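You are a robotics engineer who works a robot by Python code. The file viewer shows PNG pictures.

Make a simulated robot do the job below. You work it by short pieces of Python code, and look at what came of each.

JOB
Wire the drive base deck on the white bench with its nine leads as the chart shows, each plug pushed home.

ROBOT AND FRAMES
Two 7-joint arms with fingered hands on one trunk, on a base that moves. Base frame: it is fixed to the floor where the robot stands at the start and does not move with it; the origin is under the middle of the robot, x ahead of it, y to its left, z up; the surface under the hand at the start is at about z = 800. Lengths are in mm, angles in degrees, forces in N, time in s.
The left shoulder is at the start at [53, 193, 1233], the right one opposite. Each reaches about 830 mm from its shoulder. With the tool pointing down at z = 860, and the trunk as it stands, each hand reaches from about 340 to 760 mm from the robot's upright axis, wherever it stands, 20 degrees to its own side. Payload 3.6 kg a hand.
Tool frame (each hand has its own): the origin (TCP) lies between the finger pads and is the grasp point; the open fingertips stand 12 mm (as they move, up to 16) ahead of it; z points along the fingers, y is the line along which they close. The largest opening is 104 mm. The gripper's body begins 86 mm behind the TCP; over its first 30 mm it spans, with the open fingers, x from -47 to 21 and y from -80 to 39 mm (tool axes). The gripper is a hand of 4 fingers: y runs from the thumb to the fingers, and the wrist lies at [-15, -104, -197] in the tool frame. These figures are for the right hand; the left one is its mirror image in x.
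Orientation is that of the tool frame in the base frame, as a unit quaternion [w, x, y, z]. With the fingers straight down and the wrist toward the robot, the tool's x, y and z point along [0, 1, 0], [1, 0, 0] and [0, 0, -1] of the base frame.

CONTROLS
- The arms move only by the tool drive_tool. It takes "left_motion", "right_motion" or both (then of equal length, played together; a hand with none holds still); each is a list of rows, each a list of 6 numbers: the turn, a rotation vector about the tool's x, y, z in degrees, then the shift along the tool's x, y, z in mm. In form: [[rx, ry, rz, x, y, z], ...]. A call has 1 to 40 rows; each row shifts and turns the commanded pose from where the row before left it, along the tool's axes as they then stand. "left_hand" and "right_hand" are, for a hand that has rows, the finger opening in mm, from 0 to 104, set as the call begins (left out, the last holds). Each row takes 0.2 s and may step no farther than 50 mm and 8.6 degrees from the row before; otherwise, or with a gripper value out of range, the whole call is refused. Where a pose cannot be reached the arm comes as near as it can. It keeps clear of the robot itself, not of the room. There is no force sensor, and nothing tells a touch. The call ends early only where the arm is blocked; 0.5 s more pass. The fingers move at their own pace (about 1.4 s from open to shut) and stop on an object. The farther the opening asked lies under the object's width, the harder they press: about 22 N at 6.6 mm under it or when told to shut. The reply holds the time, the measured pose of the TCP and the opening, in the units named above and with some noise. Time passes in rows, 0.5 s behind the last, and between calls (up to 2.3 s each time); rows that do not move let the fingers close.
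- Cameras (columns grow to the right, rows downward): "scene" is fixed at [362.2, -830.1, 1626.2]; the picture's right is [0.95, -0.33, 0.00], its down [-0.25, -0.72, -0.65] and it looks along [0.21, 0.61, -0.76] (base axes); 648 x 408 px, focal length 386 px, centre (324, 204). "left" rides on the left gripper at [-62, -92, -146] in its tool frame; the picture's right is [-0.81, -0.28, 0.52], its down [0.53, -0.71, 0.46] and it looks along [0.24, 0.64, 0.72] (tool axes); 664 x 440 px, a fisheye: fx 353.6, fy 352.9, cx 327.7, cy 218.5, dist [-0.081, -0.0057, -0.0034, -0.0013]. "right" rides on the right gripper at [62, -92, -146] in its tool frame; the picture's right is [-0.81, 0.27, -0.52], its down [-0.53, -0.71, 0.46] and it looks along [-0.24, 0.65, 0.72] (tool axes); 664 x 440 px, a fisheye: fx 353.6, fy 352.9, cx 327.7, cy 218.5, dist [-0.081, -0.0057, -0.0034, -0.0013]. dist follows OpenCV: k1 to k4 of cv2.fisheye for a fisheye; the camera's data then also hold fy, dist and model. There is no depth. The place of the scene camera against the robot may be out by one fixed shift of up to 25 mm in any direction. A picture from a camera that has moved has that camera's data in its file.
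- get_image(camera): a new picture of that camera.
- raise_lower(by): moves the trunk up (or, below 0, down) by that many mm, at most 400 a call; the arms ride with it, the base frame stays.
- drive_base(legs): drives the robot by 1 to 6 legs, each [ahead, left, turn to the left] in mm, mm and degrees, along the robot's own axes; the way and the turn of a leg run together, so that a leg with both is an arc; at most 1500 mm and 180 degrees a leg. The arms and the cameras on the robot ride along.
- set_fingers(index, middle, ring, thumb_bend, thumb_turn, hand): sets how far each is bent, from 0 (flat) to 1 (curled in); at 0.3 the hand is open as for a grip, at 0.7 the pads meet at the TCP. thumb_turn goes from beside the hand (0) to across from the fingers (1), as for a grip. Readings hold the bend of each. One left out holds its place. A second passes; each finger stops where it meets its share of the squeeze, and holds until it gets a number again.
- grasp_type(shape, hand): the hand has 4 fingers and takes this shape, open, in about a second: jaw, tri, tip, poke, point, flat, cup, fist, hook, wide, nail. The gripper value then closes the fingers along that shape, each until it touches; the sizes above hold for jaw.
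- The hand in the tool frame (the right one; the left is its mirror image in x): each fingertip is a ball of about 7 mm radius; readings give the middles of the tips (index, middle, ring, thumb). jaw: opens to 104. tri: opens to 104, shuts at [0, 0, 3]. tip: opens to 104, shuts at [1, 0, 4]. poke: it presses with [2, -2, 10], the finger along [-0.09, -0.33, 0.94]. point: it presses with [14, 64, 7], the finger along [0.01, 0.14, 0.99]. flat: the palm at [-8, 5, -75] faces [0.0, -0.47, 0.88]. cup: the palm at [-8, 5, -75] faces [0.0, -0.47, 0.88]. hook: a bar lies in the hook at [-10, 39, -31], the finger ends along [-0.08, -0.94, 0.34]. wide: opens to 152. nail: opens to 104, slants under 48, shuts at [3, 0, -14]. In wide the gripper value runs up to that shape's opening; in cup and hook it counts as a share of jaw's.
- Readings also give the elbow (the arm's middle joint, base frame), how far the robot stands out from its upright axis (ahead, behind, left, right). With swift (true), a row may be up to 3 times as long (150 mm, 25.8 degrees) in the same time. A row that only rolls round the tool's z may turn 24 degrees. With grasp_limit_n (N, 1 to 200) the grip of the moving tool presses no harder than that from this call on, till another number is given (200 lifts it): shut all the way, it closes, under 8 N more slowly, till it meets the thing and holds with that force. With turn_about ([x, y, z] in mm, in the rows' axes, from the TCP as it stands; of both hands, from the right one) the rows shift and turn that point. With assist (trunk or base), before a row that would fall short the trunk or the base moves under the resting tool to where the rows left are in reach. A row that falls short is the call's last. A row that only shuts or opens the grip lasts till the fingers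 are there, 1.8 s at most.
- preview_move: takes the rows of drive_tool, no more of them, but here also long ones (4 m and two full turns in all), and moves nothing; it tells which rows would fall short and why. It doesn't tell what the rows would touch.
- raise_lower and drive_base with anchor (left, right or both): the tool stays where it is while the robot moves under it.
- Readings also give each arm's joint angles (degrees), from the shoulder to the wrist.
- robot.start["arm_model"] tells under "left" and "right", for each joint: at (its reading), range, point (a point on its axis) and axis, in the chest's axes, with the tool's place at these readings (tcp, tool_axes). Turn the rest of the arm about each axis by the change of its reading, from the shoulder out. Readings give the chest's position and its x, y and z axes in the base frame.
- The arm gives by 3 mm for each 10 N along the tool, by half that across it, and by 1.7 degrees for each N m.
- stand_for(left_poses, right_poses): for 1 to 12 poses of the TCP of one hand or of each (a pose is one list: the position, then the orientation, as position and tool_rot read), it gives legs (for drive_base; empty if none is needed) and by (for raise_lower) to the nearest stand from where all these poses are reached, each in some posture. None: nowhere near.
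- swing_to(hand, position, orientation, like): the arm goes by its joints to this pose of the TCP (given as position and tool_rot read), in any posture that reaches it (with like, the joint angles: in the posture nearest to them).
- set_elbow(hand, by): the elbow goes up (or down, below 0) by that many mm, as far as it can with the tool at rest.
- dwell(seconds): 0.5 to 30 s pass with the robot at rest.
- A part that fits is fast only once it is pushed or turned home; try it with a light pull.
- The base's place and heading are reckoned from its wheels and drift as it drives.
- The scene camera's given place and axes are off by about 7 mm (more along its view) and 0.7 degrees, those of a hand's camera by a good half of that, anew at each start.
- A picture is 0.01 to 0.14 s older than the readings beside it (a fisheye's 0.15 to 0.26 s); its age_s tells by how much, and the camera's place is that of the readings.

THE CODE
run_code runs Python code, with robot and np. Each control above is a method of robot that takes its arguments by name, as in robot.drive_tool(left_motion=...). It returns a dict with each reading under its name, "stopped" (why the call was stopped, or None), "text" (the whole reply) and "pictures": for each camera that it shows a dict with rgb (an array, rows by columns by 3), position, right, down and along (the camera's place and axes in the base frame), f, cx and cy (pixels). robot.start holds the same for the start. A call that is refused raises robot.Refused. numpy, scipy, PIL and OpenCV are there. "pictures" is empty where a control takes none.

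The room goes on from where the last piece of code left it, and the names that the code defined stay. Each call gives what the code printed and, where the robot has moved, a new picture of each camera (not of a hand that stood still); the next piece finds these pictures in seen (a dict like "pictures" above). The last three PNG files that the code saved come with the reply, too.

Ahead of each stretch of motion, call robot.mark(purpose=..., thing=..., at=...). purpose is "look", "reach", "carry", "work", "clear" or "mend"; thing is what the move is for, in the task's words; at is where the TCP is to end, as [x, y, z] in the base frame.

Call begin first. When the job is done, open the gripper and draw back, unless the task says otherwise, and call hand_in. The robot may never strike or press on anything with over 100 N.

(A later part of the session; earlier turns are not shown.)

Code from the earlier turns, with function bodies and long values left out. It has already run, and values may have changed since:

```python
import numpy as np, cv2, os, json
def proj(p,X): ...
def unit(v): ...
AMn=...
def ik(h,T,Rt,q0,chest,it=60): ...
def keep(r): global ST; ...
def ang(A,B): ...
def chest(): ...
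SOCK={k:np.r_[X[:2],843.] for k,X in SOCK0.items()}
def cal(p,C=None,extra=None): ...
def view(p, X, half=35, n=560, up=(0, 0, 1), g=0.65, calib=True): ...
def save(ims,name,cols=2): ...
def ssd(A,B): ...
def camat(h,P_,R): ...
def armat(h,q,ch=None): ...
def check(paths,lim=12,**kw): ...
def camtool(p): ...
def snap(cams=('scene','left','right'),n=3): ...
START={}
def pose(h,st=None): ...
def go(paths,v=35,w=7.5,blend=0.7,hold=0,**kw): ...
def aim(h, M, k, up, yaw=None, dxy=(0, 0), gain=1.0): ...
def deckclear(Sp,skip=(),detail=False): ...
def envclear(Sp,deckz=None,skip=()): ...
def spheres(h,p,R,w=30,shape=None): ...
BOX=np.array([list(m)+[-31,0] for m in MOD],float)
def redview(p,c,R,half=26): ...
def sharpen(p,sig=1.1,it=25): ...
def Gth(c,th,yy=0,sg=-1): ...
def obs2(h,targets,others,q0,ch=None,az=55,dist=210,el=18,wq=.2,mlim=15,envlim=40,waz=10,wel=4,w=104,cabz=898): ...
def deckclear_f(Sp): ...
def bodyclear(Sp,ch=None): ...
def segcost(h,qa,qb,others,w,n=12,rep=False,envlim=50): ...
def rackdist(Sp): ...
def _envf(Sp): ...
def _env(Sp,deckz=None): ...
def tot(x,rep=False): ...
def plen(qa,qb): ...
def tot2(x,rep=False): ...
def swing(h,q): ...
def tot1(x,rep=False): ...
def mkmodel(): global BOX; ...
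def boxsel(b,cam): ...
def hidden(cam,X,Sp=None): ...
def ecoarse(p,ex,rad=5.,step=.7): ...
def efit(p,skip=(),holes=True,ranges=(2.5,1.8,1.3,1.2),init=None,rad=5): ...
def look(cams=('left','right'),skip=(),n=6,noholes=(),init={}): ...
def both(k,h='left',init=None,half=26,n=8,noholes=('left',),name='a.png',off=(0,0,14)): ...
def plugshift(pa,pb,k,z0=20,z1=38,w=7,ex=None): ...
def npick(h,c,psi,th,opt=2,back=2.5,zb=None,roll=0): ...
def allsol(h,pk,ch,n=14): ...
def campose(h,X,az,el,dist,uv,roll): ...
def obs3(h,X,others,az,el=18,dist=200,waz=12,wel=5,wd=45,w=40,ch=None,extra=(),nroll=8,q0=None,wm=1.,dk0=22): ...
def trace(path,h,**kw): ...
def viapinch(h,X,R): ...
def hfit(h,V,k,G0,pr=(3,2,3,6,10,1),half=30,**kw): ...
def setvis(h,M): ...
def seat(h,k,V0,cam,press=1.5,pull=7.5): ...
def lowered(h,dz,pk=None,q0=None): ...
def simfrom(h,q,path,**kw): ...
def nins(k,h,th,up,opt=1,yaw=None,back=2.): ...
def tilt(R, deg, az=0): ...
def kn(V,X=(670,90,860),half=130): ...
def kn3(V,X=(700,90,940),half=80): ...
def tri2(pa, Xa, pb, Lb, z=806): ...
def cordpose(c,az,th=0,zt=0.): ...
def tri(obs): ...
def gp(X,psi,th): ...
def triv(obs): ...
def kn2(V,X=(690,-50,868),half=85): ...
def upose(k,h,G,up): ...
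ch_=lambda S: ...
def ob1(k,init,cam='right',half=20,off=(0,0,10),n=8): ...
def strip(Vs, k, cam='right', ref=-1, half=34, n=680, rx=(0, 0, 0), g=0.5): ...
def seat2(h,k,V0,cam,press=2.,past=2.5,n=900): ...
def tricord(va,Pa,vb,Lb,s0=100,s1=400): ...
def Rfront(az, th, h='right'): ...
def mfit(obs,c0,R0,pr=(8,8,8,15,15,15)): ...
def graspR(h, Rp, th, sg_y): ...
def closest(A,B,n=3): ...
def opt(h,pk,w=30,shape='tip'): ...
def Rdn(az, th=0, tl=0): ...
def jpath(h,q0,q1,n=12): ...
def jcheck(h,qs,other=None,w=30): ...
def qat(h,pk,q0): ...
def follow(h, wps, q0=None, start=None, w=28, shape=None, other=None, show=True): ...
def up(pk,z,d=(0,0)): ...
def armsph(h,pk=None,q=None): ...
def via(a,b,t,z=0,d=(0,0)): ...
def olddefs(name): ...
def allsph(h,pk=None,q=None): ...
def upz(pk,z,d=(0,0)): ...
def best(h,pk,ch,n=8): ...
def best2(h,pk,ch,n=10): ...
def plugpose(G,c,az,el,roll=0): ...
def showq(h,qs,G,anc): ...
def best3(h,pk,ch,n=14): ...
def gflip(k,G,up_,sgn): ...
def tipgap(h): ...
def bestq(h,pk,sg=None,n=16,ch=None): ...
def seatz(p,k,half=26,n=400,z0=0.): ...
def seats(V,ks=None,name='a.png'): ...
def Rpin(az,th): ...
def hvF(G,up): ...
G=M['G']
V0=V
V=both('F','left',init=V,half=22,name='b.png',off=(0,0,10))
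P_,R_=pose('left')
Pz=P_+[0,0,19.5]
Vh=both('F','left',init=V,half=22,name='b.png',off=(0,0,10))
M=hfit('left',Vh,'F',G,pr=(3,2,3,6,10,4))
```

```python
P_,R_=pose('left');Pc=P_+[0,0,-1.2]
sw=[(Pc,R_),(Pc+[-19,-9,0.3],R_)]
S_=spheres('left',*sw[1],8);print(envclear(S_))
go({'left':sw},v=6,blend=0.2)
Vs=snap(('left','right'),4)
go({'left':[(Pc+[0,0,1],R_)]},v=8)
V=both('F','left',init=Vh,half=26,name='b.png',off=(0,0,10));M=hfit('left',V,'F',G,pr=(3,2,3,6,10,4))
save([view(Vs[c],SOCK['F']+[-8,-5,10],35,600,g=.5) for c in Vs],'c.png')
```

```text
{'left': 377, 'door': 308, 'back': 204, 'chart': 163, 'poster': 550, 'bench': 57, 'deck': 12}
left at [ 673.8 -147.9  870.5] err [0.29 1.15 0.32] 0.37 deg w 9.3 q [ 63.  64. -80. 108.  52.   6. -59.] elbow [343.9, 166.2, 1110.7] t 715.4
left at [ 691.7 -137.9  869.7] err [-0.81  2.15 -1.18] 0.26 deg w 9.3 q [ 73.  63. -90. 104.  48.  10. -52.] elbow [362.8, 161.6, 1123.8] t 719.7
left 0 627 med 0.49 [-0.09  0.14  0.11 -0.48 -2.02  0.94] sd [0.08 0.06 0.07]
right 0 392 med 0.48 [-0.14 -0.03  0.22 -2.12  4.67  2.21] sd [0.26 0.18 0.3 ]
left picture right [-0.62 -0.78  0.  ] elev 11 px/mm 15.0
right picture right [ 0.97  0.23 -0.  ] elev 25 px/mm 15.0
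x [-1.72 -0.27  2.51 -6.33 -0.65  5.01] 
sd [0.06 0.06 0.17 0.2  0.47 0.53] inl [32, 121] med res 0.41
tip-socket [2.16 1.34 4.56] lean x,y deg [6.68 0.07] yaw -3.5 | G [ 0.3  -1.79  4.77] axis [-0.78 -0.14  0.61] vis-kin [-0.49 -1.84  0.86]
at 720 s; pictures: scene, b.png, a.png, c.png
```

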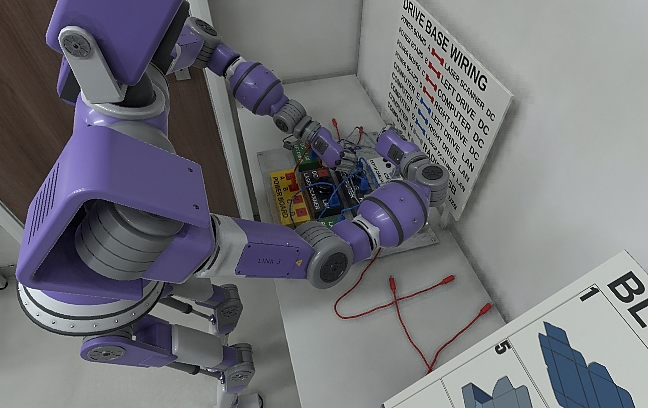

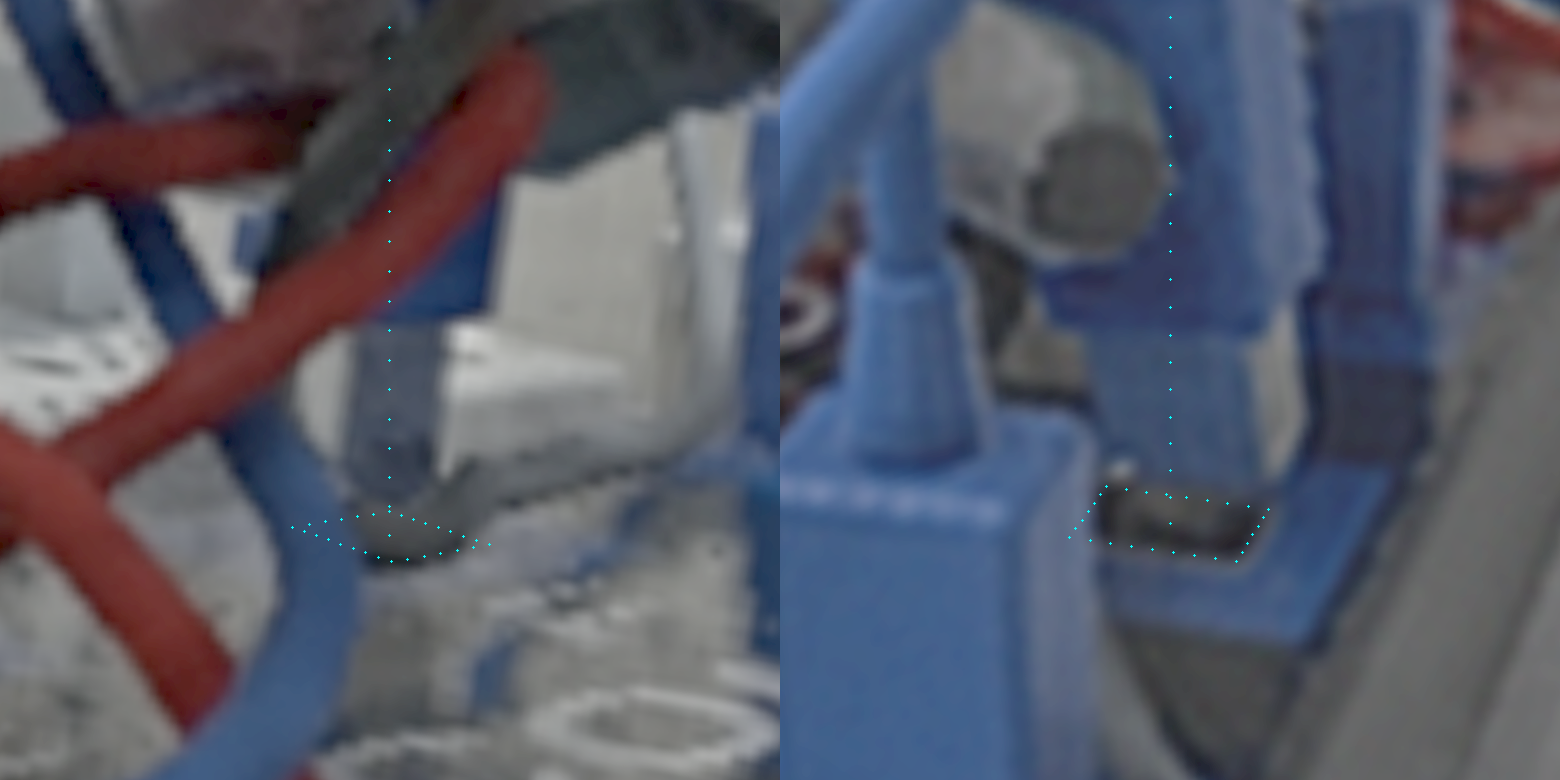

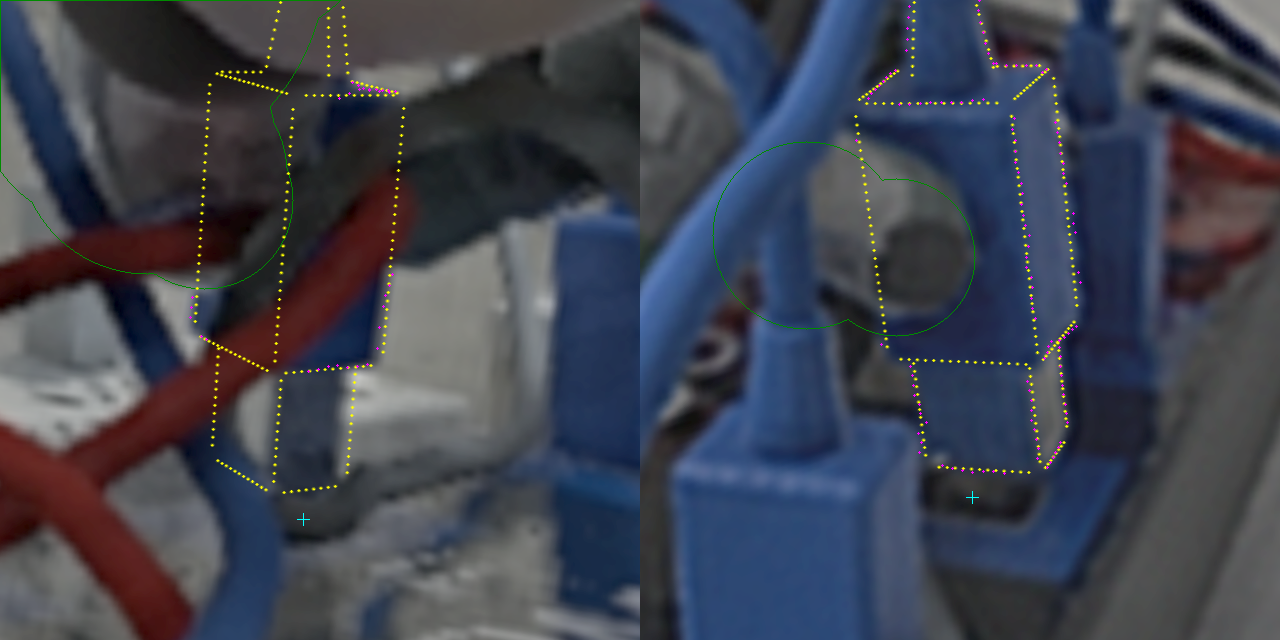

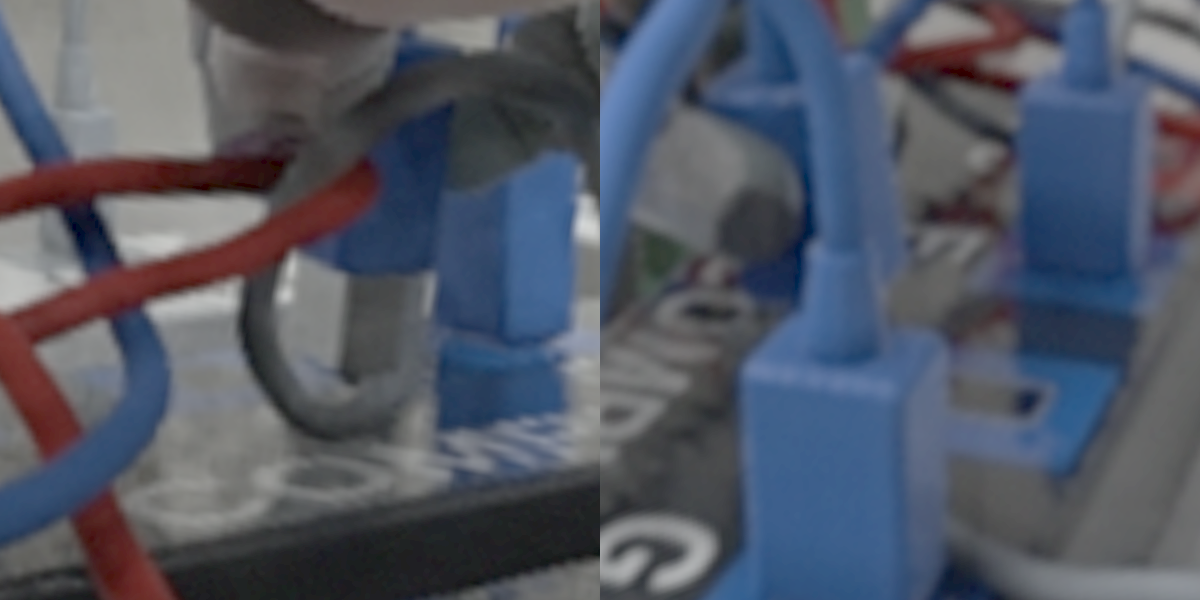

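```python
va=view(cal(V['left'],extra=V['left']['pnp']),[705,-180,862],95,950,calib=False,g=.5)
vb=view(cal(V['right'],extra=V['right']['pnp']),[735,-180,862],85,950,calib=False,g=.5)
def grid(im,s=100):
    im=im.copy()
    for i in range(0,im.shape[1],s):
        for j in range(0,im.shape[0],s): cv2.circle(im,(i,j),2,(255,255,0),-1)
        cv2.putText(im,str(i),(i+3,12),0,.4,(255,255,0),1)
    for j in range(0,im.shape[0],s): cv2.putText(im,str(j),(2,j+12),0,.4,(255,255,0),1)
    return im
save([grid(va['rgb']),grid(vb['rgb'])],'a.png');print(BOX[:7].round(),SOCK['E'])
```

```text
[[ -52.   16. -206.   73.  -31.   -1.]
 [  42.  112. -101.    9.  -31.   -1.]
 [  43.  112. -251. -161.  -31.   -1.]
 [-153.  -84.   39.  139.  -31.   -1.]
 [-153.  -73. -141.    8.  -31.   -1.]
 [-153.  -83. -271. -172.  -31.   -1.]
 [-238. -169. -161.   29.  -31.   -1.]] [698.9  -96.09 839.23]
at 720 s; pictures: a.png
```

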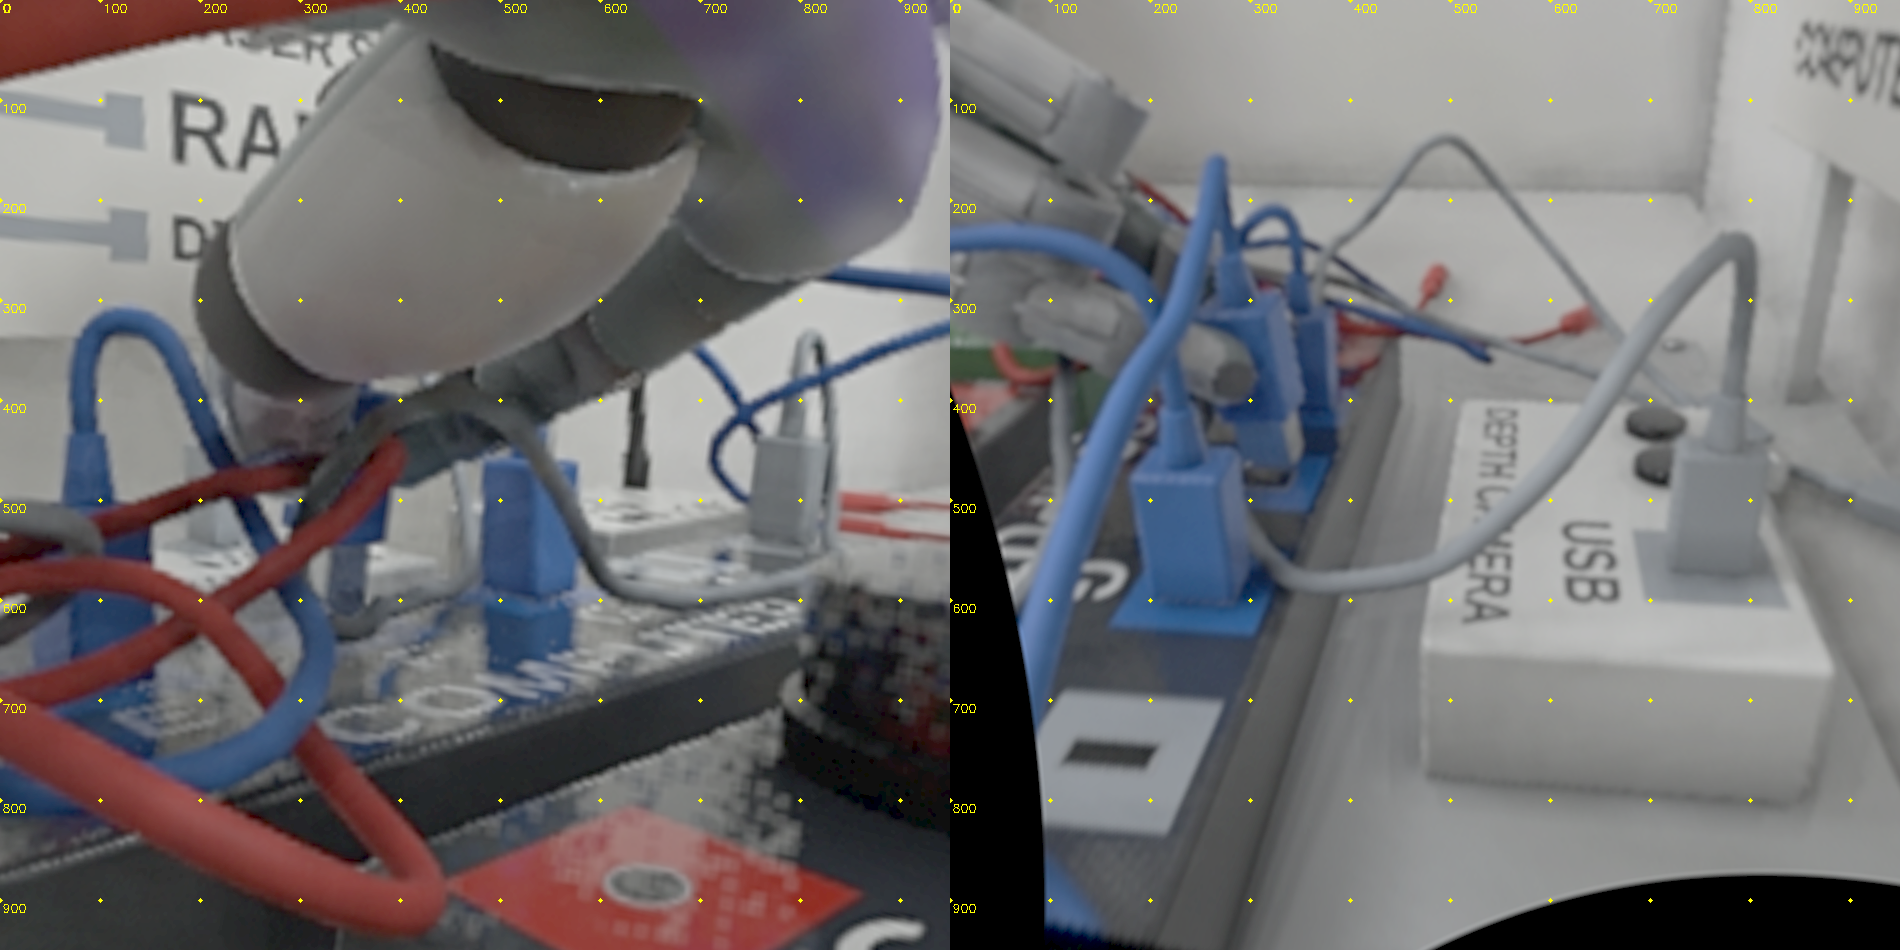

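```python
Lb=[(270,470),(300,520),(320,565),(350,580),(450,575),(520,545),(600,460),(680,340),(740,270),(780,240)]
C_=tricord(va,[(385,612),(400,600),(440,590),(460,575),(468,545),(467,500),(458,465)],vb,Lb);print(C_)
print(SOCK['F'],SOCK['G'],SOCK['H'],SOCK['DEP'])
print(ST['right_position'],pose('right')[1].round(2),ST['right_fingertips'])
```

```text
[[ 721.1 -170.   833.     0.4]
 [ 720.2 -173.3  835.1    0.4]
 [ 698.9 -164.7  841.7    0.2]
 [ 702.3 -173.3  842.9    0.4]
 [ 716.3 -189.4  845.2    0.3]
 [ 726.9 -199.5  853.     0.7]
 [ 736.4 -205.9  859.9    0.6]]
[ 696.28 -140.06  839.23] [ 693.64 -183.99  839.23] [ 690.98 -227.95  839.23] [ 789.57 -172.47  839.23]
[779.4, -163.3, 971.4] [[-0.32 -0.75  0.59]
 [-0.1   0.64  0.76]
 [-0.94  0.19 -0.28]] [[1.2, 12.0, 4.3], [-8.6, -4.0, -46.4], [-24.9, -6.3, -55.2], [-0.3, -13.5, 2.6]]
at 720 s; pictures: none, as the robot has not moved
```

```python
G=M['G'];robot.mark(purpose='carry',thing='blue lead plug into computer port F',at=[693,-140,865])
a4=aim('left',M,'F',2.0,dxy=(3,2.5));a3=aim('left',M,'F',1.8,dxy=(0.3,0))
go({'left':[a4,a3]},v=3,w=3,blend=.3)
V=both('F','left',init=V,half=22,name='b.png',off=(0,0,10));M=hfit('left',V,'F',G,pr=(3,2,3,6,10,4))
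```

```text
left at [ 693.7 -141.3  867.1] err [ 1.11 -0.   -1.36] 0.59 deg w 9.3 q [ 74.  63. -88. 105.  52.   2. -48.] elbow [366.1, 159.4, 1125.9] t 721.1
left 0 662 med 0.40 [-0.05  0.07  0.07  0.53 -0.03  0.94] sd [0.07 0.05 0.07]
right 0 380 med 0.49 [-0.26 -0.06  0.26 -2.1   4.77  2.5 ] sd [0.27 0.18 0.3 ]
left picture right [-0.59 -0.81  0.  ] elev 15 px/mm 17.7
right picture right [ 0.97  0.23 -0.  ] elev 25 px/mm 17.7
x [ 0.11 -0.82 -1.36  1.98 -6.35 -1.12] 
sd [0.06 0.07 0.15 0.18 0.3  0.52] inl [28, 118] med res 0.30
tip-socket [2.   1.78 1.39] lean x,y deg [-1.39  6.54] yaw 0.7 | G [ 0.55 -0.44  5.59] axis [-0.78 -0.25  0.57] vis-kin [0.43 0.42 0.88]
at 721 s; pictures: scene, left, b.png, a.png
```

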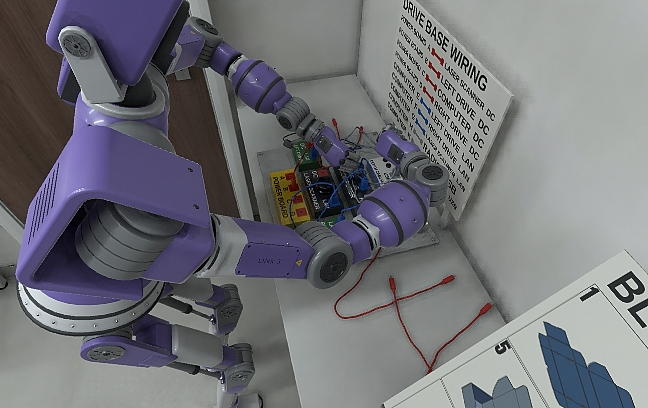

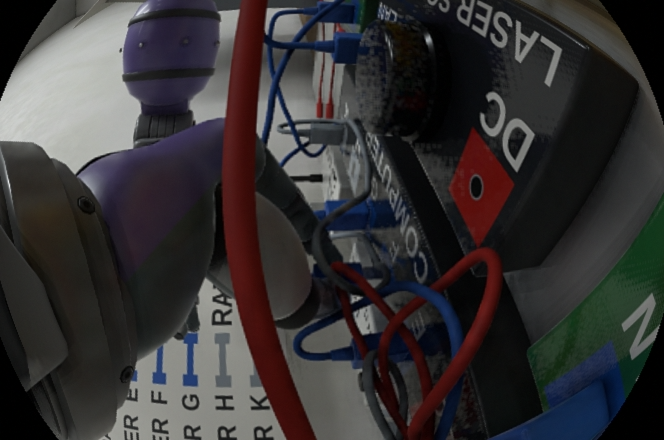

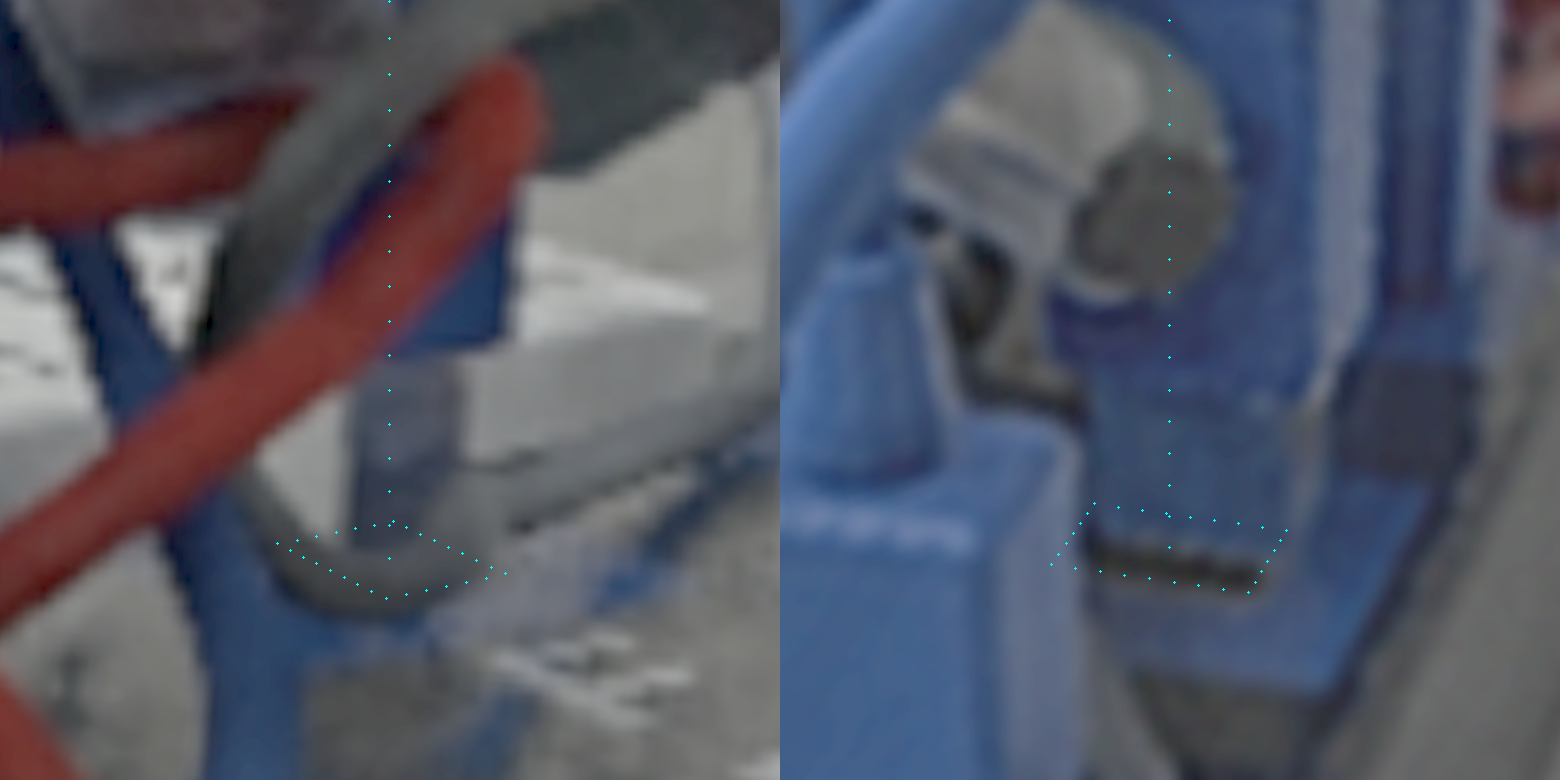

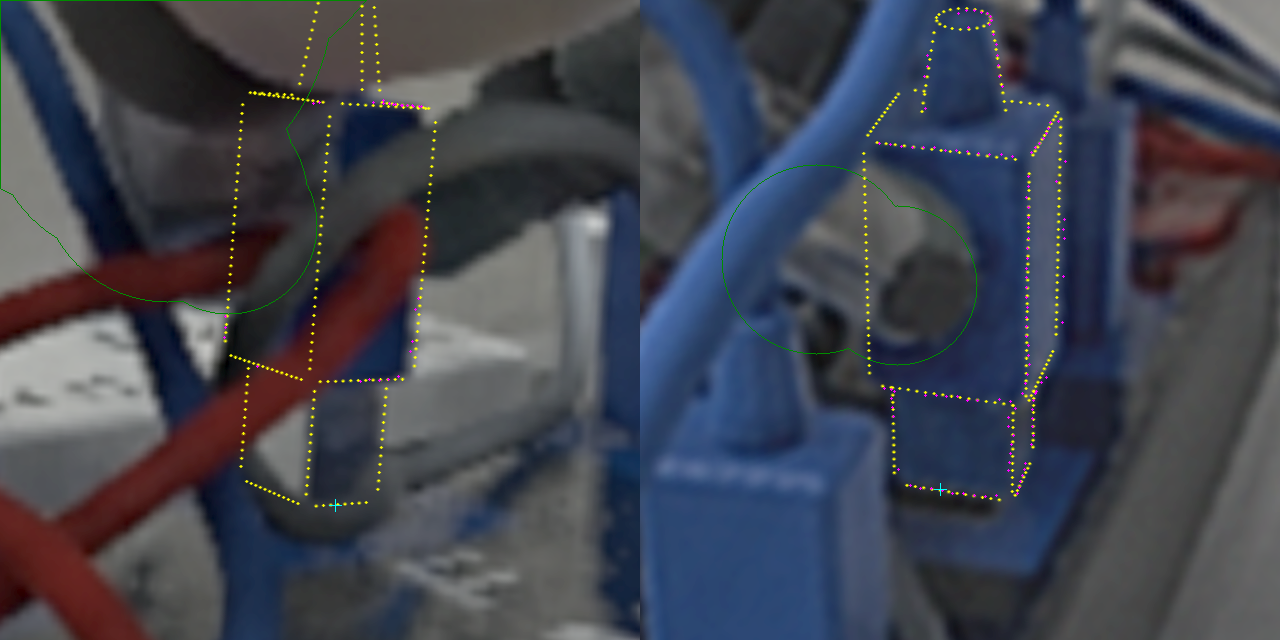

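```python
ch=chest();qL=np.array(ST['left_joint angles'],float);SL=np.r_[spheres('left',*pose('left'),8),armat('left',qL)]
qR=np.array(ST['right_joint angles'],float);rng=AMn['right']['rng']
fi=np.array([1.2,12,4.3]);H0=np.array([727,-180,848.]);H1=np.array([722,-243,848.])
def Rof(azf,elf,roll):
    z=np.array([np.cos(np.radians(elf))*np.cos(np.radians(azf)),np.cos(np.radians(elf))*np.sin(np.radians(azf)),-np.sin(np.radians(elf))])
    y=unit(np.array([-np.sin(np.radians(roll)),np.cos(np.radians(roll)),0.5]));y=unit(y-z*(y@z));return np.c_[np.cross(y,z),y,z]
res=[]
for azf in (40,70,100,130):
  for elf in (50,62,75):
    for roll in (0,20,40,60):
        R=Rof(azf,elf,roll);out=[]
        for H in (H0,H1):
            p=H-R@fi;q,e,pts=ik('right',p,R,qR,ch,40);Sp=spheres('right',p,R,10);al=np.r_[Sp,armat('right',q,ch)]
            out.append((e,np.min(np.minimum(q-rng[:,0],rng[:,1]-q)),min(_envf(al).values()),deckclear_f(al[2:]),ssd(al,SL)))
        c=camat('right',p,R);d=SOCK['F']-c['position'];uv=proj(c,SOCK['F']+[0,0,8])
        o=np.array(out);res.append((azf,elf,roll,o[:,0].max(),*o[:,1:].min(0),np.degrees(np.arctan2(d[1],d[0])),-np.degrees(np.arcsin(d[2]/np.linalg.norm(d))),np.linalg.norm(d),*uv,ang(R,pose('right')[1])))
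res=np.array(res);print('azf elf roll err marg env deck other az el dist u v turn');np.set_printoptions(linewidth=200);print(res[res[:,3]<1].round().astype(int))
```

```text
azf elf roll err marg env deck other az el dist u v turn
[[ 40  50   0   0  28  28 -12  13  68  10 268 291 154  55]
 [ 40  50  20   0  29  31 -12   9  74  12 277 321 165  45]
 [ 40  50  40   0  29  35 -12   7  80  14 283 347 181  38]
 [ 40  50  60   0  28  38 -12   7  85  16 287 371 202  35]
 [ 40  62   0   0  29  31  -3  14  69  19 267 303 148  63]
 [ 40  62  20   0  28  34  -9  12  77  20 277 337 163  54]
 [ 40  62  40   0  26  37 -12   8  84  21 283 367 185  48]
 [ 40  62  60   0  21  38 -12   4  91  24 286 393 214  47]
 [ 40  75   0   0  26  35   7  14  73  28 266 318 142  72]
 [ 40  75  20   0  23  36   1  11  82  28 275 355 162  64]
 [ 40  75  40   0  16  22  -5   8  91  29 281 388 191  60]
 [ 70  50   0   0  25  24  -9  23  77  10 281 282 187  62]
 [ 70  50  20   0  22  26  -4  22  84   9 289 312 199  49]
 [ 70  50  40   0  18  21  -6  21  91  10 294 335 215  41]
 [ 70  62   0   0  26  28   3  20  77  18 278 298 171  67]
 [ 70  62  20   0  23  30  -3  19  85  17 286 330 187  57]
 [ 70  62  40   0  15  11  -8  19  92  18 291 357 208  50]
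 [ 70  75   0   0  25  33   9  18  78  27 273 316 154  74]
 [ 70  75  20   0  19  26   3  17  87  26 281 351 174  65]
 [100  62   0   0  19  23   3  25  85  20 285 304 185  77]
 [100  75   0   0  21  30  11  21  84  28 277 320 162  79]]
at 721 s; pictures: none, as the robot has not moved
```

```python
for a_ in ((75,72,-12),(85,72,-20),(70,75,-20)):
    R=Rof(*a_);p1=(H1-R@fi,R);p0=(H0-R@fi,R);c=camat('right',*p1);d=SOCK['F']-c['position']
    print(a_,'cam',c['position'].round(),'az %.0f el %.0f'%(np.degrees(np.arctan2(d[1],d[0])),-np.degrees(np.arcsin(d[2]/np.linalg.norm(d)))),proj(c,SOCK['F']+[0,0,8]).round())
    follow('right',[via(pose('right'),upz(p0,55,(8,0)),.5,10,(10,-20)),upz(p0,55,(8,0)),p0,p1],w=10,other=SL)
```

```text
(75, 72, -12) cam [ 630. -371.  958.] az 74 el 26 [289. 152.]
n 17 err 0.0 margin 18 {'chart': 36, 'bench': 31, 'deck': 0} body 154 other 24 q [ 59  12 -34  71  73 -63 -59] elbow [ 435. -535.  994.]
(85, 72, -20) cam [ 628. -364.  964.] az 73 el 28 [275. 152.]
n 18 err 0.0 margin 18 {'chart': 36, 'bench': 31, 'deck': -2} body 154 other 26 q [ 58  11 -34  72  70 -62 -51] elbow [ 432. -535.  991.]
(70, 75, -20) cam [ 617. -353.  966.] az 70 el 29 [277. 143.]
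n 17 err 0.1 margin 19 {'chart': 36, 'bench': 33, 'deck': -5} body 150 other 24 q [ 56  11 -34  78  62 -62 -46] elbow [ 424. -535.  985.]
at 721 s; pictures: none, as the robot has not moved
```

```python
R=Rof(75,72,-10);fi=np.array([1.2,7,4.3]);H0=np.array([729,-184,849.]);H1=np.array([727,-243,849.]);p1=(H1-R@fi,R);p0=(H0-R@fi,R)
for p_ in (p0,p1):
    S_=spheres('right',*p_,0);print(np.c_[S_[:10].round(),[round(deckclear(s[None])) for s in S_[:10]]].astype(int).tolist())
Ph=upz(p0,45,(6,4));P={'right':[via(pose('right'),Ph,.5,12,(8,-20)),Ph]}
robot.mark(purpose='mend',thing='draw grey cord away from port F',at=p1[0].round().tolist())
if check(P): go(P,v=25,right_hand=0)
Vx=look(noholes=('left',),skip=('F',),init={'left':V['left']['pnp']})
va=view(cal(Vx['left'],extra=Vx['left']['pnp']),[715,-180,865],70,950,calib=False,g=.5)
vb=view(cal(Vx['right'],extra=Vx['right']['pnp']),[725,-180,862],70,950,calib=False,g=.5)
save([grid(va['rgb']),grid(vb['rgb'])],'a.png')
```

```text
[[728, -198, 846, 9, -1], [730, -184, 849, 9, 2], [724, -213, 863, 11, 17], [719, -240, 888, 18, 22], [727, -182, 873, 10, 16], [725, -176, 903, 12, 20], [739, -188, 891, 14, 27], [756, -192, 893, 14, 21], [742, -213, 898, 15, 38], [736, -207, 931, 35, 26]]
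[[726, -257, 846, 9, -1], [728, -243, 849, 9, 11], [722, -272, 863, 11, 13], [717, -299, 888, 18, 17], [725, -241, 873, 10, 29], [723, -235, 903, 12, 37], [737, -247, 891, 14, 36], [754, -251, 893, 14, 41], [740, -272, 898, 15, 33], [734, -266, 931, 35, 24]]
right max err 0.1 q end [ 66.   4. -37.  67.  69. -64. -53.] elbow [ 467. -491. 1020.] wrist [ 716. -348. 1052.]
  clear {'left': 550, 'door': 577, 'back': 77, 'chart': 36, 'poster': 126, 'bench': 79, 'deck': 29} q6 max 70 worst elbow y -579
rows 13 between arms 34
right at [ 734.3 -190.   897.6] err [-0.35 -1.94  1.64] 0.07 deg w 0.0 q [ 66.   4. -37.  67.  68. -64. -54.] elbow [465.1, -491.9, 1019.3] t 723.9
left 0 664 med 0.38 [-0.04  0.1  -0.13 -0.15 -1.75  0.61] sd [0.07 0.06 0.07]
right 2 619 med 0.33 [ 0.76 -1.1   0.7  -1.42  1.98 -2.12] sd [0.2  0.21 0.22]
at 724 s; pictures: scene, right, a.png
```

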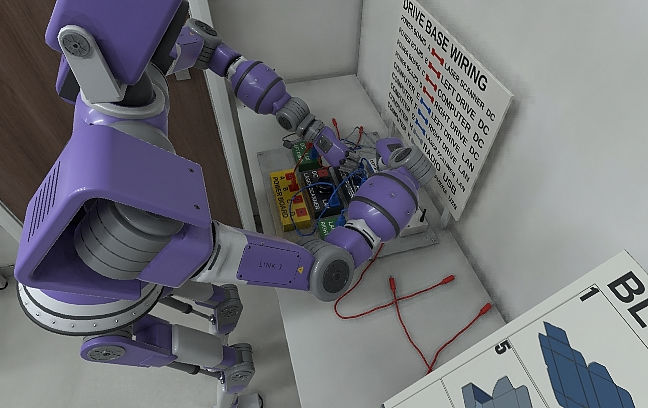

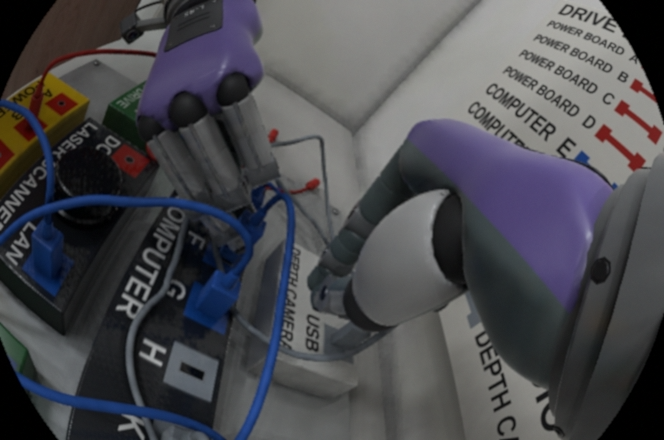

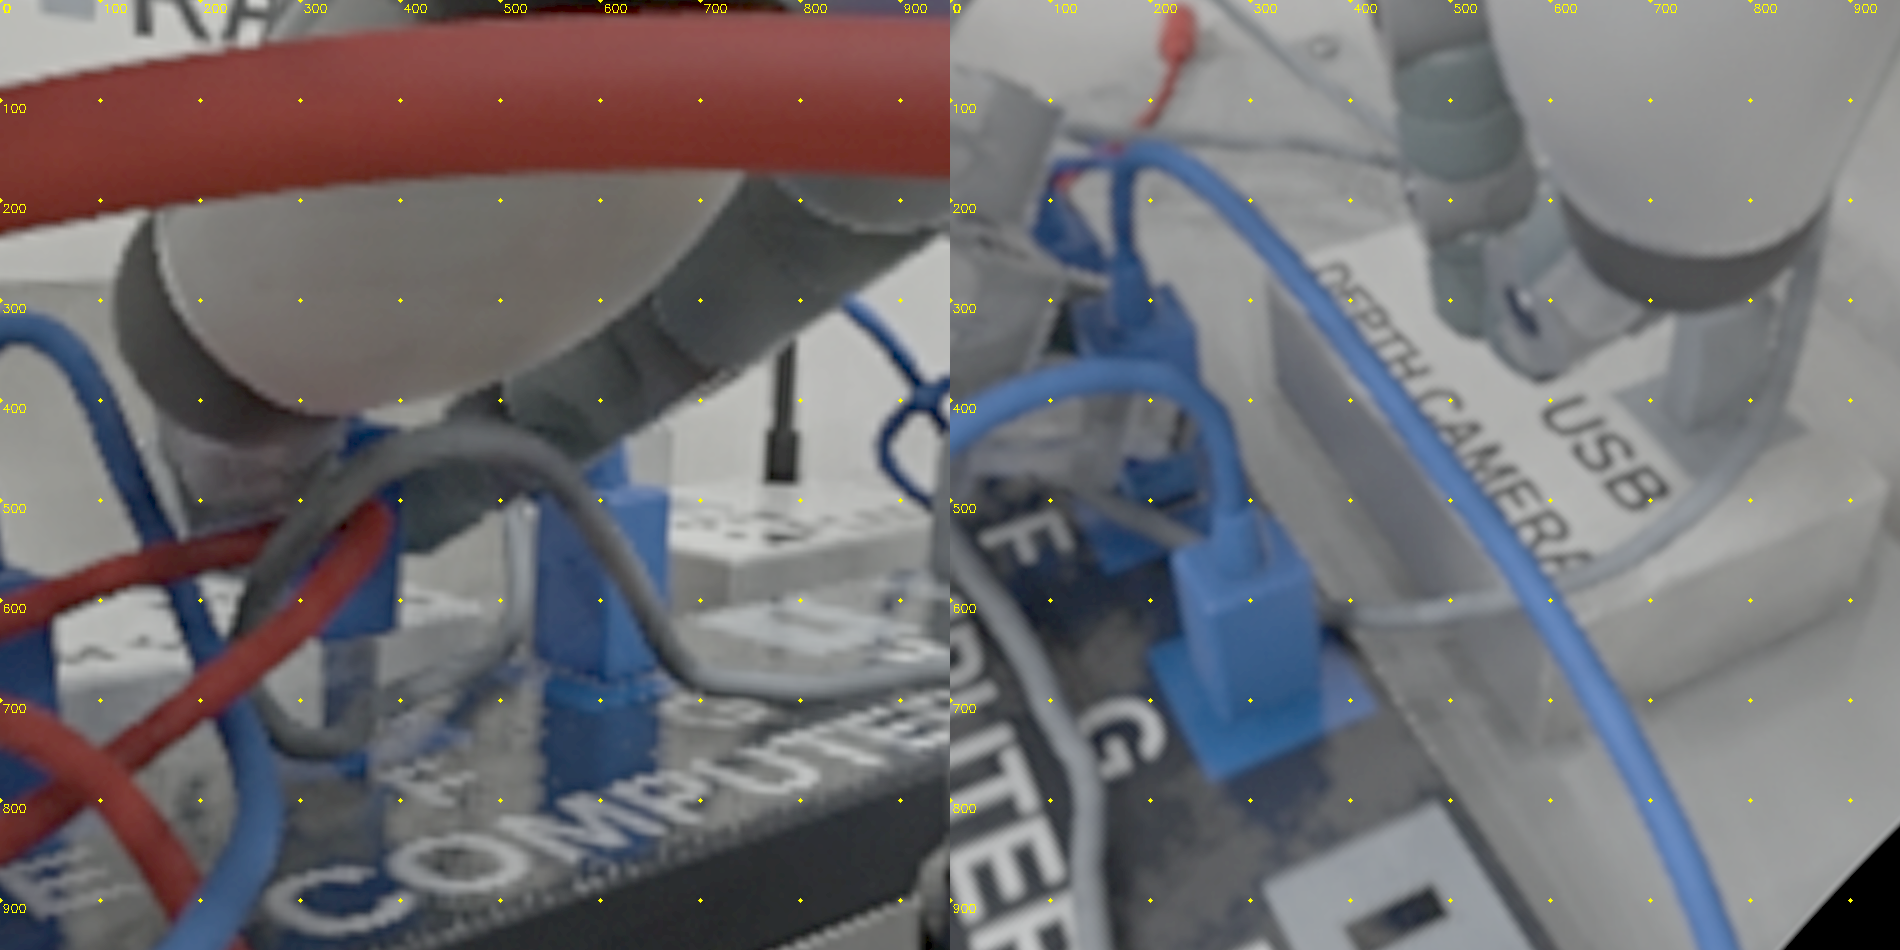

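```python
Lb=[(230,540),(370,608),(430,620),(520,608),(600,592),(680,560),(750,505),(805,450),(835,370),(855,260)]
print(tricord(va,[(430,685),(470,668),(505,645),(516,610),(517,560),(515,520)],vb,Lb))
# second pair: earlier right view against the present one
vb0=view(cal(V['right'],extra=V['right']['pnp']),[735,-180,862],85,950,calib=False,g=.5)
print(tricord(vb,[(400,615),(460,617),(520,608),(600,592),(680,560),(750,505),(805,450)],vb0,[(300,520),(320,565),(350,580),(450,575),(520,545),(600,460),(680,340),(740,270),(780,240)]))
save([grid(vb0['rgb'])],'a.png',1)
pc=cal(Vx['right'],extra=Vx['right']['pnp']);print(camtool(pc)[0],pose('right')[0],ST['right_fingertips'])
```

```text
[[ 726.1 -180.4  830.4    0.4]
 [ 703.4 -169.2  840.1    0.3]
 [ 706.8 -178.7  841.     3.7]
 [ 700.2 -174.8  848.1    0.3]
 [ 722.7 -195.6  848.8    0.6]
 [ 730.2 -202.   853.5    0.5]]
[[ 707.  -188.6  849.9    0.4]
 [ 709.3 -201.7  861.2    0.3]
 [ 722.  -197.4  851.     0.5]
 [ 730.2 -205.   857.     0.3]
 [ 738.6 -211.1  864.4    0.6]
 [ 746.7 -214.2  873.4    1.2]
 [ 752.3 -216.4  882.3    1.2]]
[ 737.27 -181.76  894.06] [ 734.65 -188.06  895.96] [[2.0, 3.1, 4.3], [-9.2, -2.0, -58.7], [-24.8, -4.8, -66.2], [-2.8, -4.6, 2.3]]
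at 724 s; pictures: a.png
```

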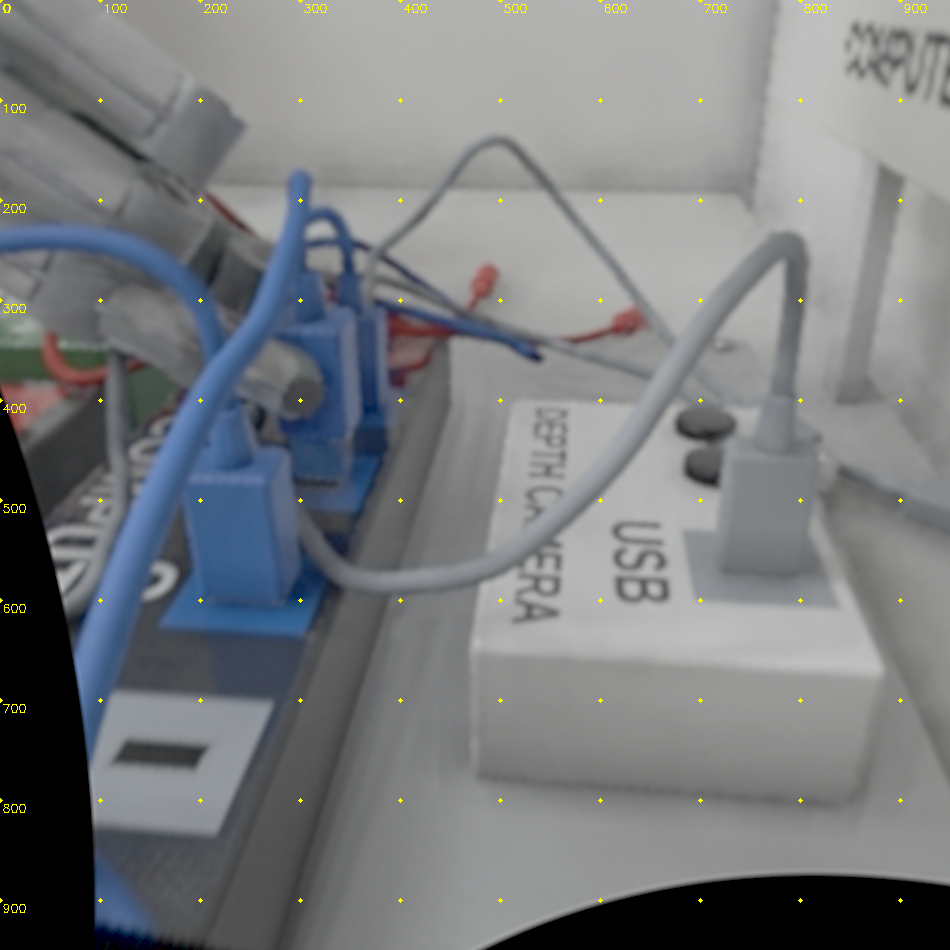

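```python
P_,R_=pose('right');START['right']=(P_+[1.5,3.5,-1],R_)
pp=(np.array([732,-205.5,855.])-R_@[0,0,3.3],R_)
go({'right':[upz(pp,20),pp]},v=8,right_hand=24,grasp_limit_n=200)
Vy=snap(('right',),3)
r=keep(robot.drive_tool(right_motion=[[0]*6],right_hand=0));print(ST['right_gripper_width'],tipgap('right'))
Vz=snap(('right',),3)
save([view(x['right'],[720,-185,855],60,800,g=.5) for x in (Vy,Vz)],'a.png')
```

```text
right at [ 729.5 -211.2  860.9] err [-2.24 -4.71  2.76] 0.10 deg w 24.7 q [ 63.   5. -36.  65.  71. -62. -60.] elbow [454.7, -499.5, 1008.3] t 725.8
0.0 8.9
at 727 s; pictures: scene, right, a.png
```

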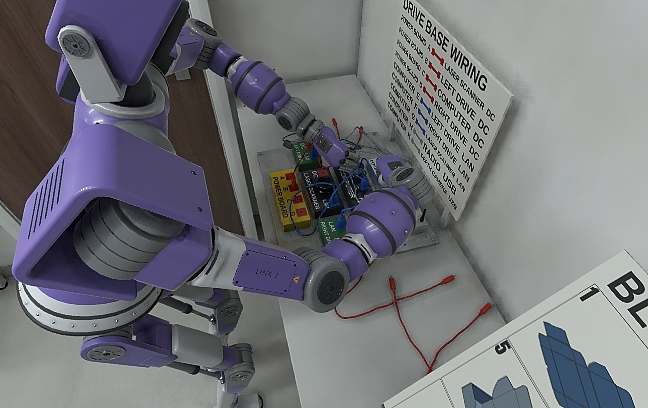

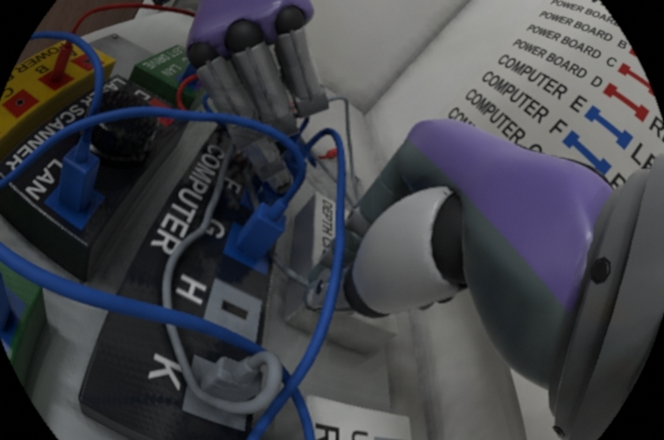

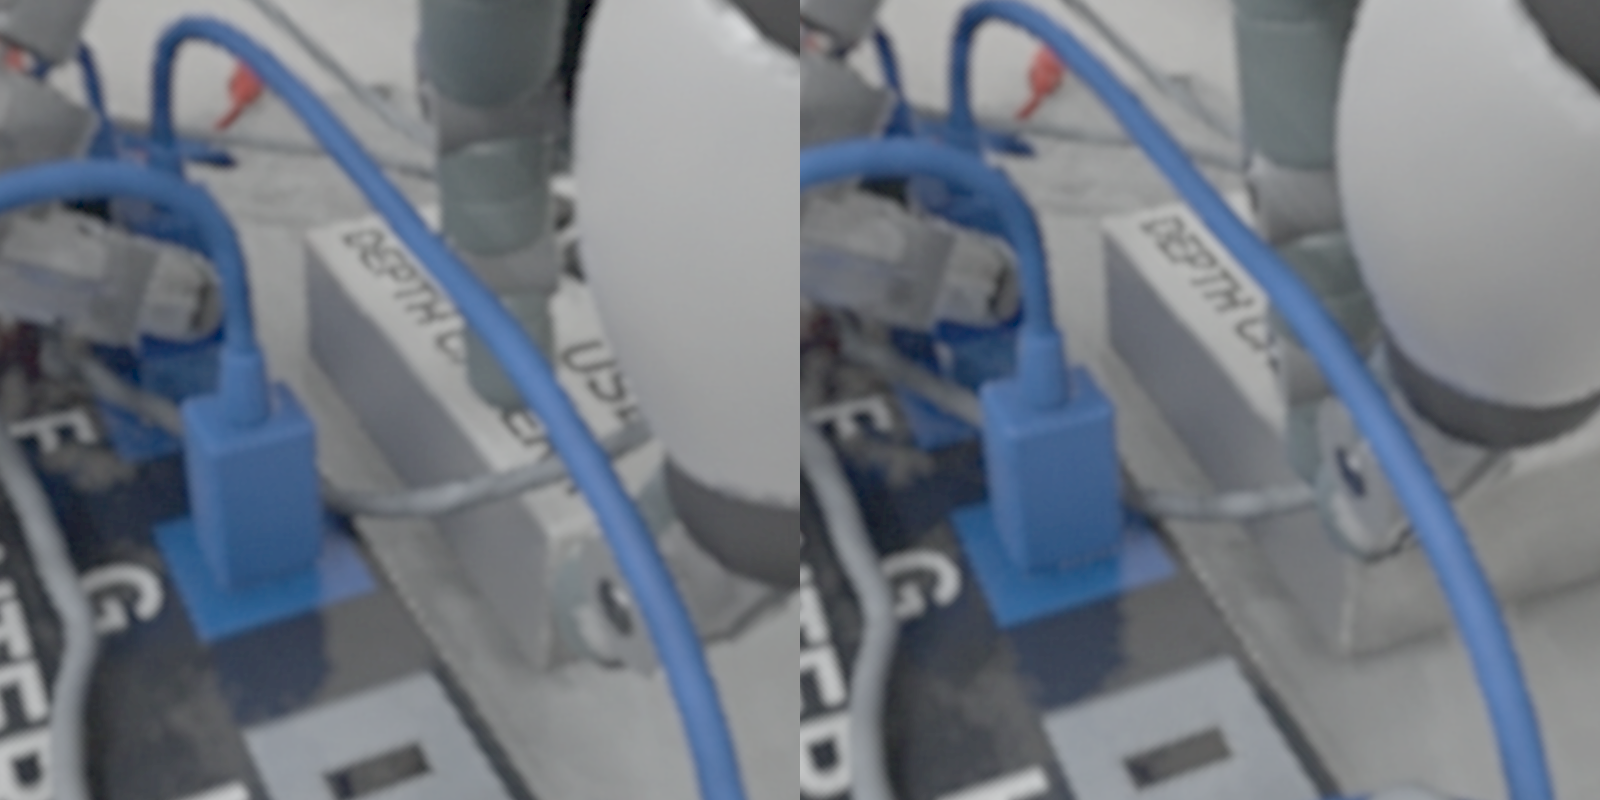

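```python
P_,R_=pose('right');go({'right':[(P_+[2,-14,0],R_)]},v=5)
Vy=snap(('right','left'),3)
save([view(Vy['right'],[720,-185,855],60,800,g=.5),view(Vy['left'],[715,-180,855],60,800,g=.5)],'a.png')
```

```text
right at [ 731.5 -226.2  859.7] err [-2.24 -5.71  1.56] 0.10 deg w 0.0 q [ 62.   7. -35.  66.  72. -63. -61.] elbow [452.1, -508.4, 1007.0] t 729.0
at 731 s; pictures: scene, right, a.png
```

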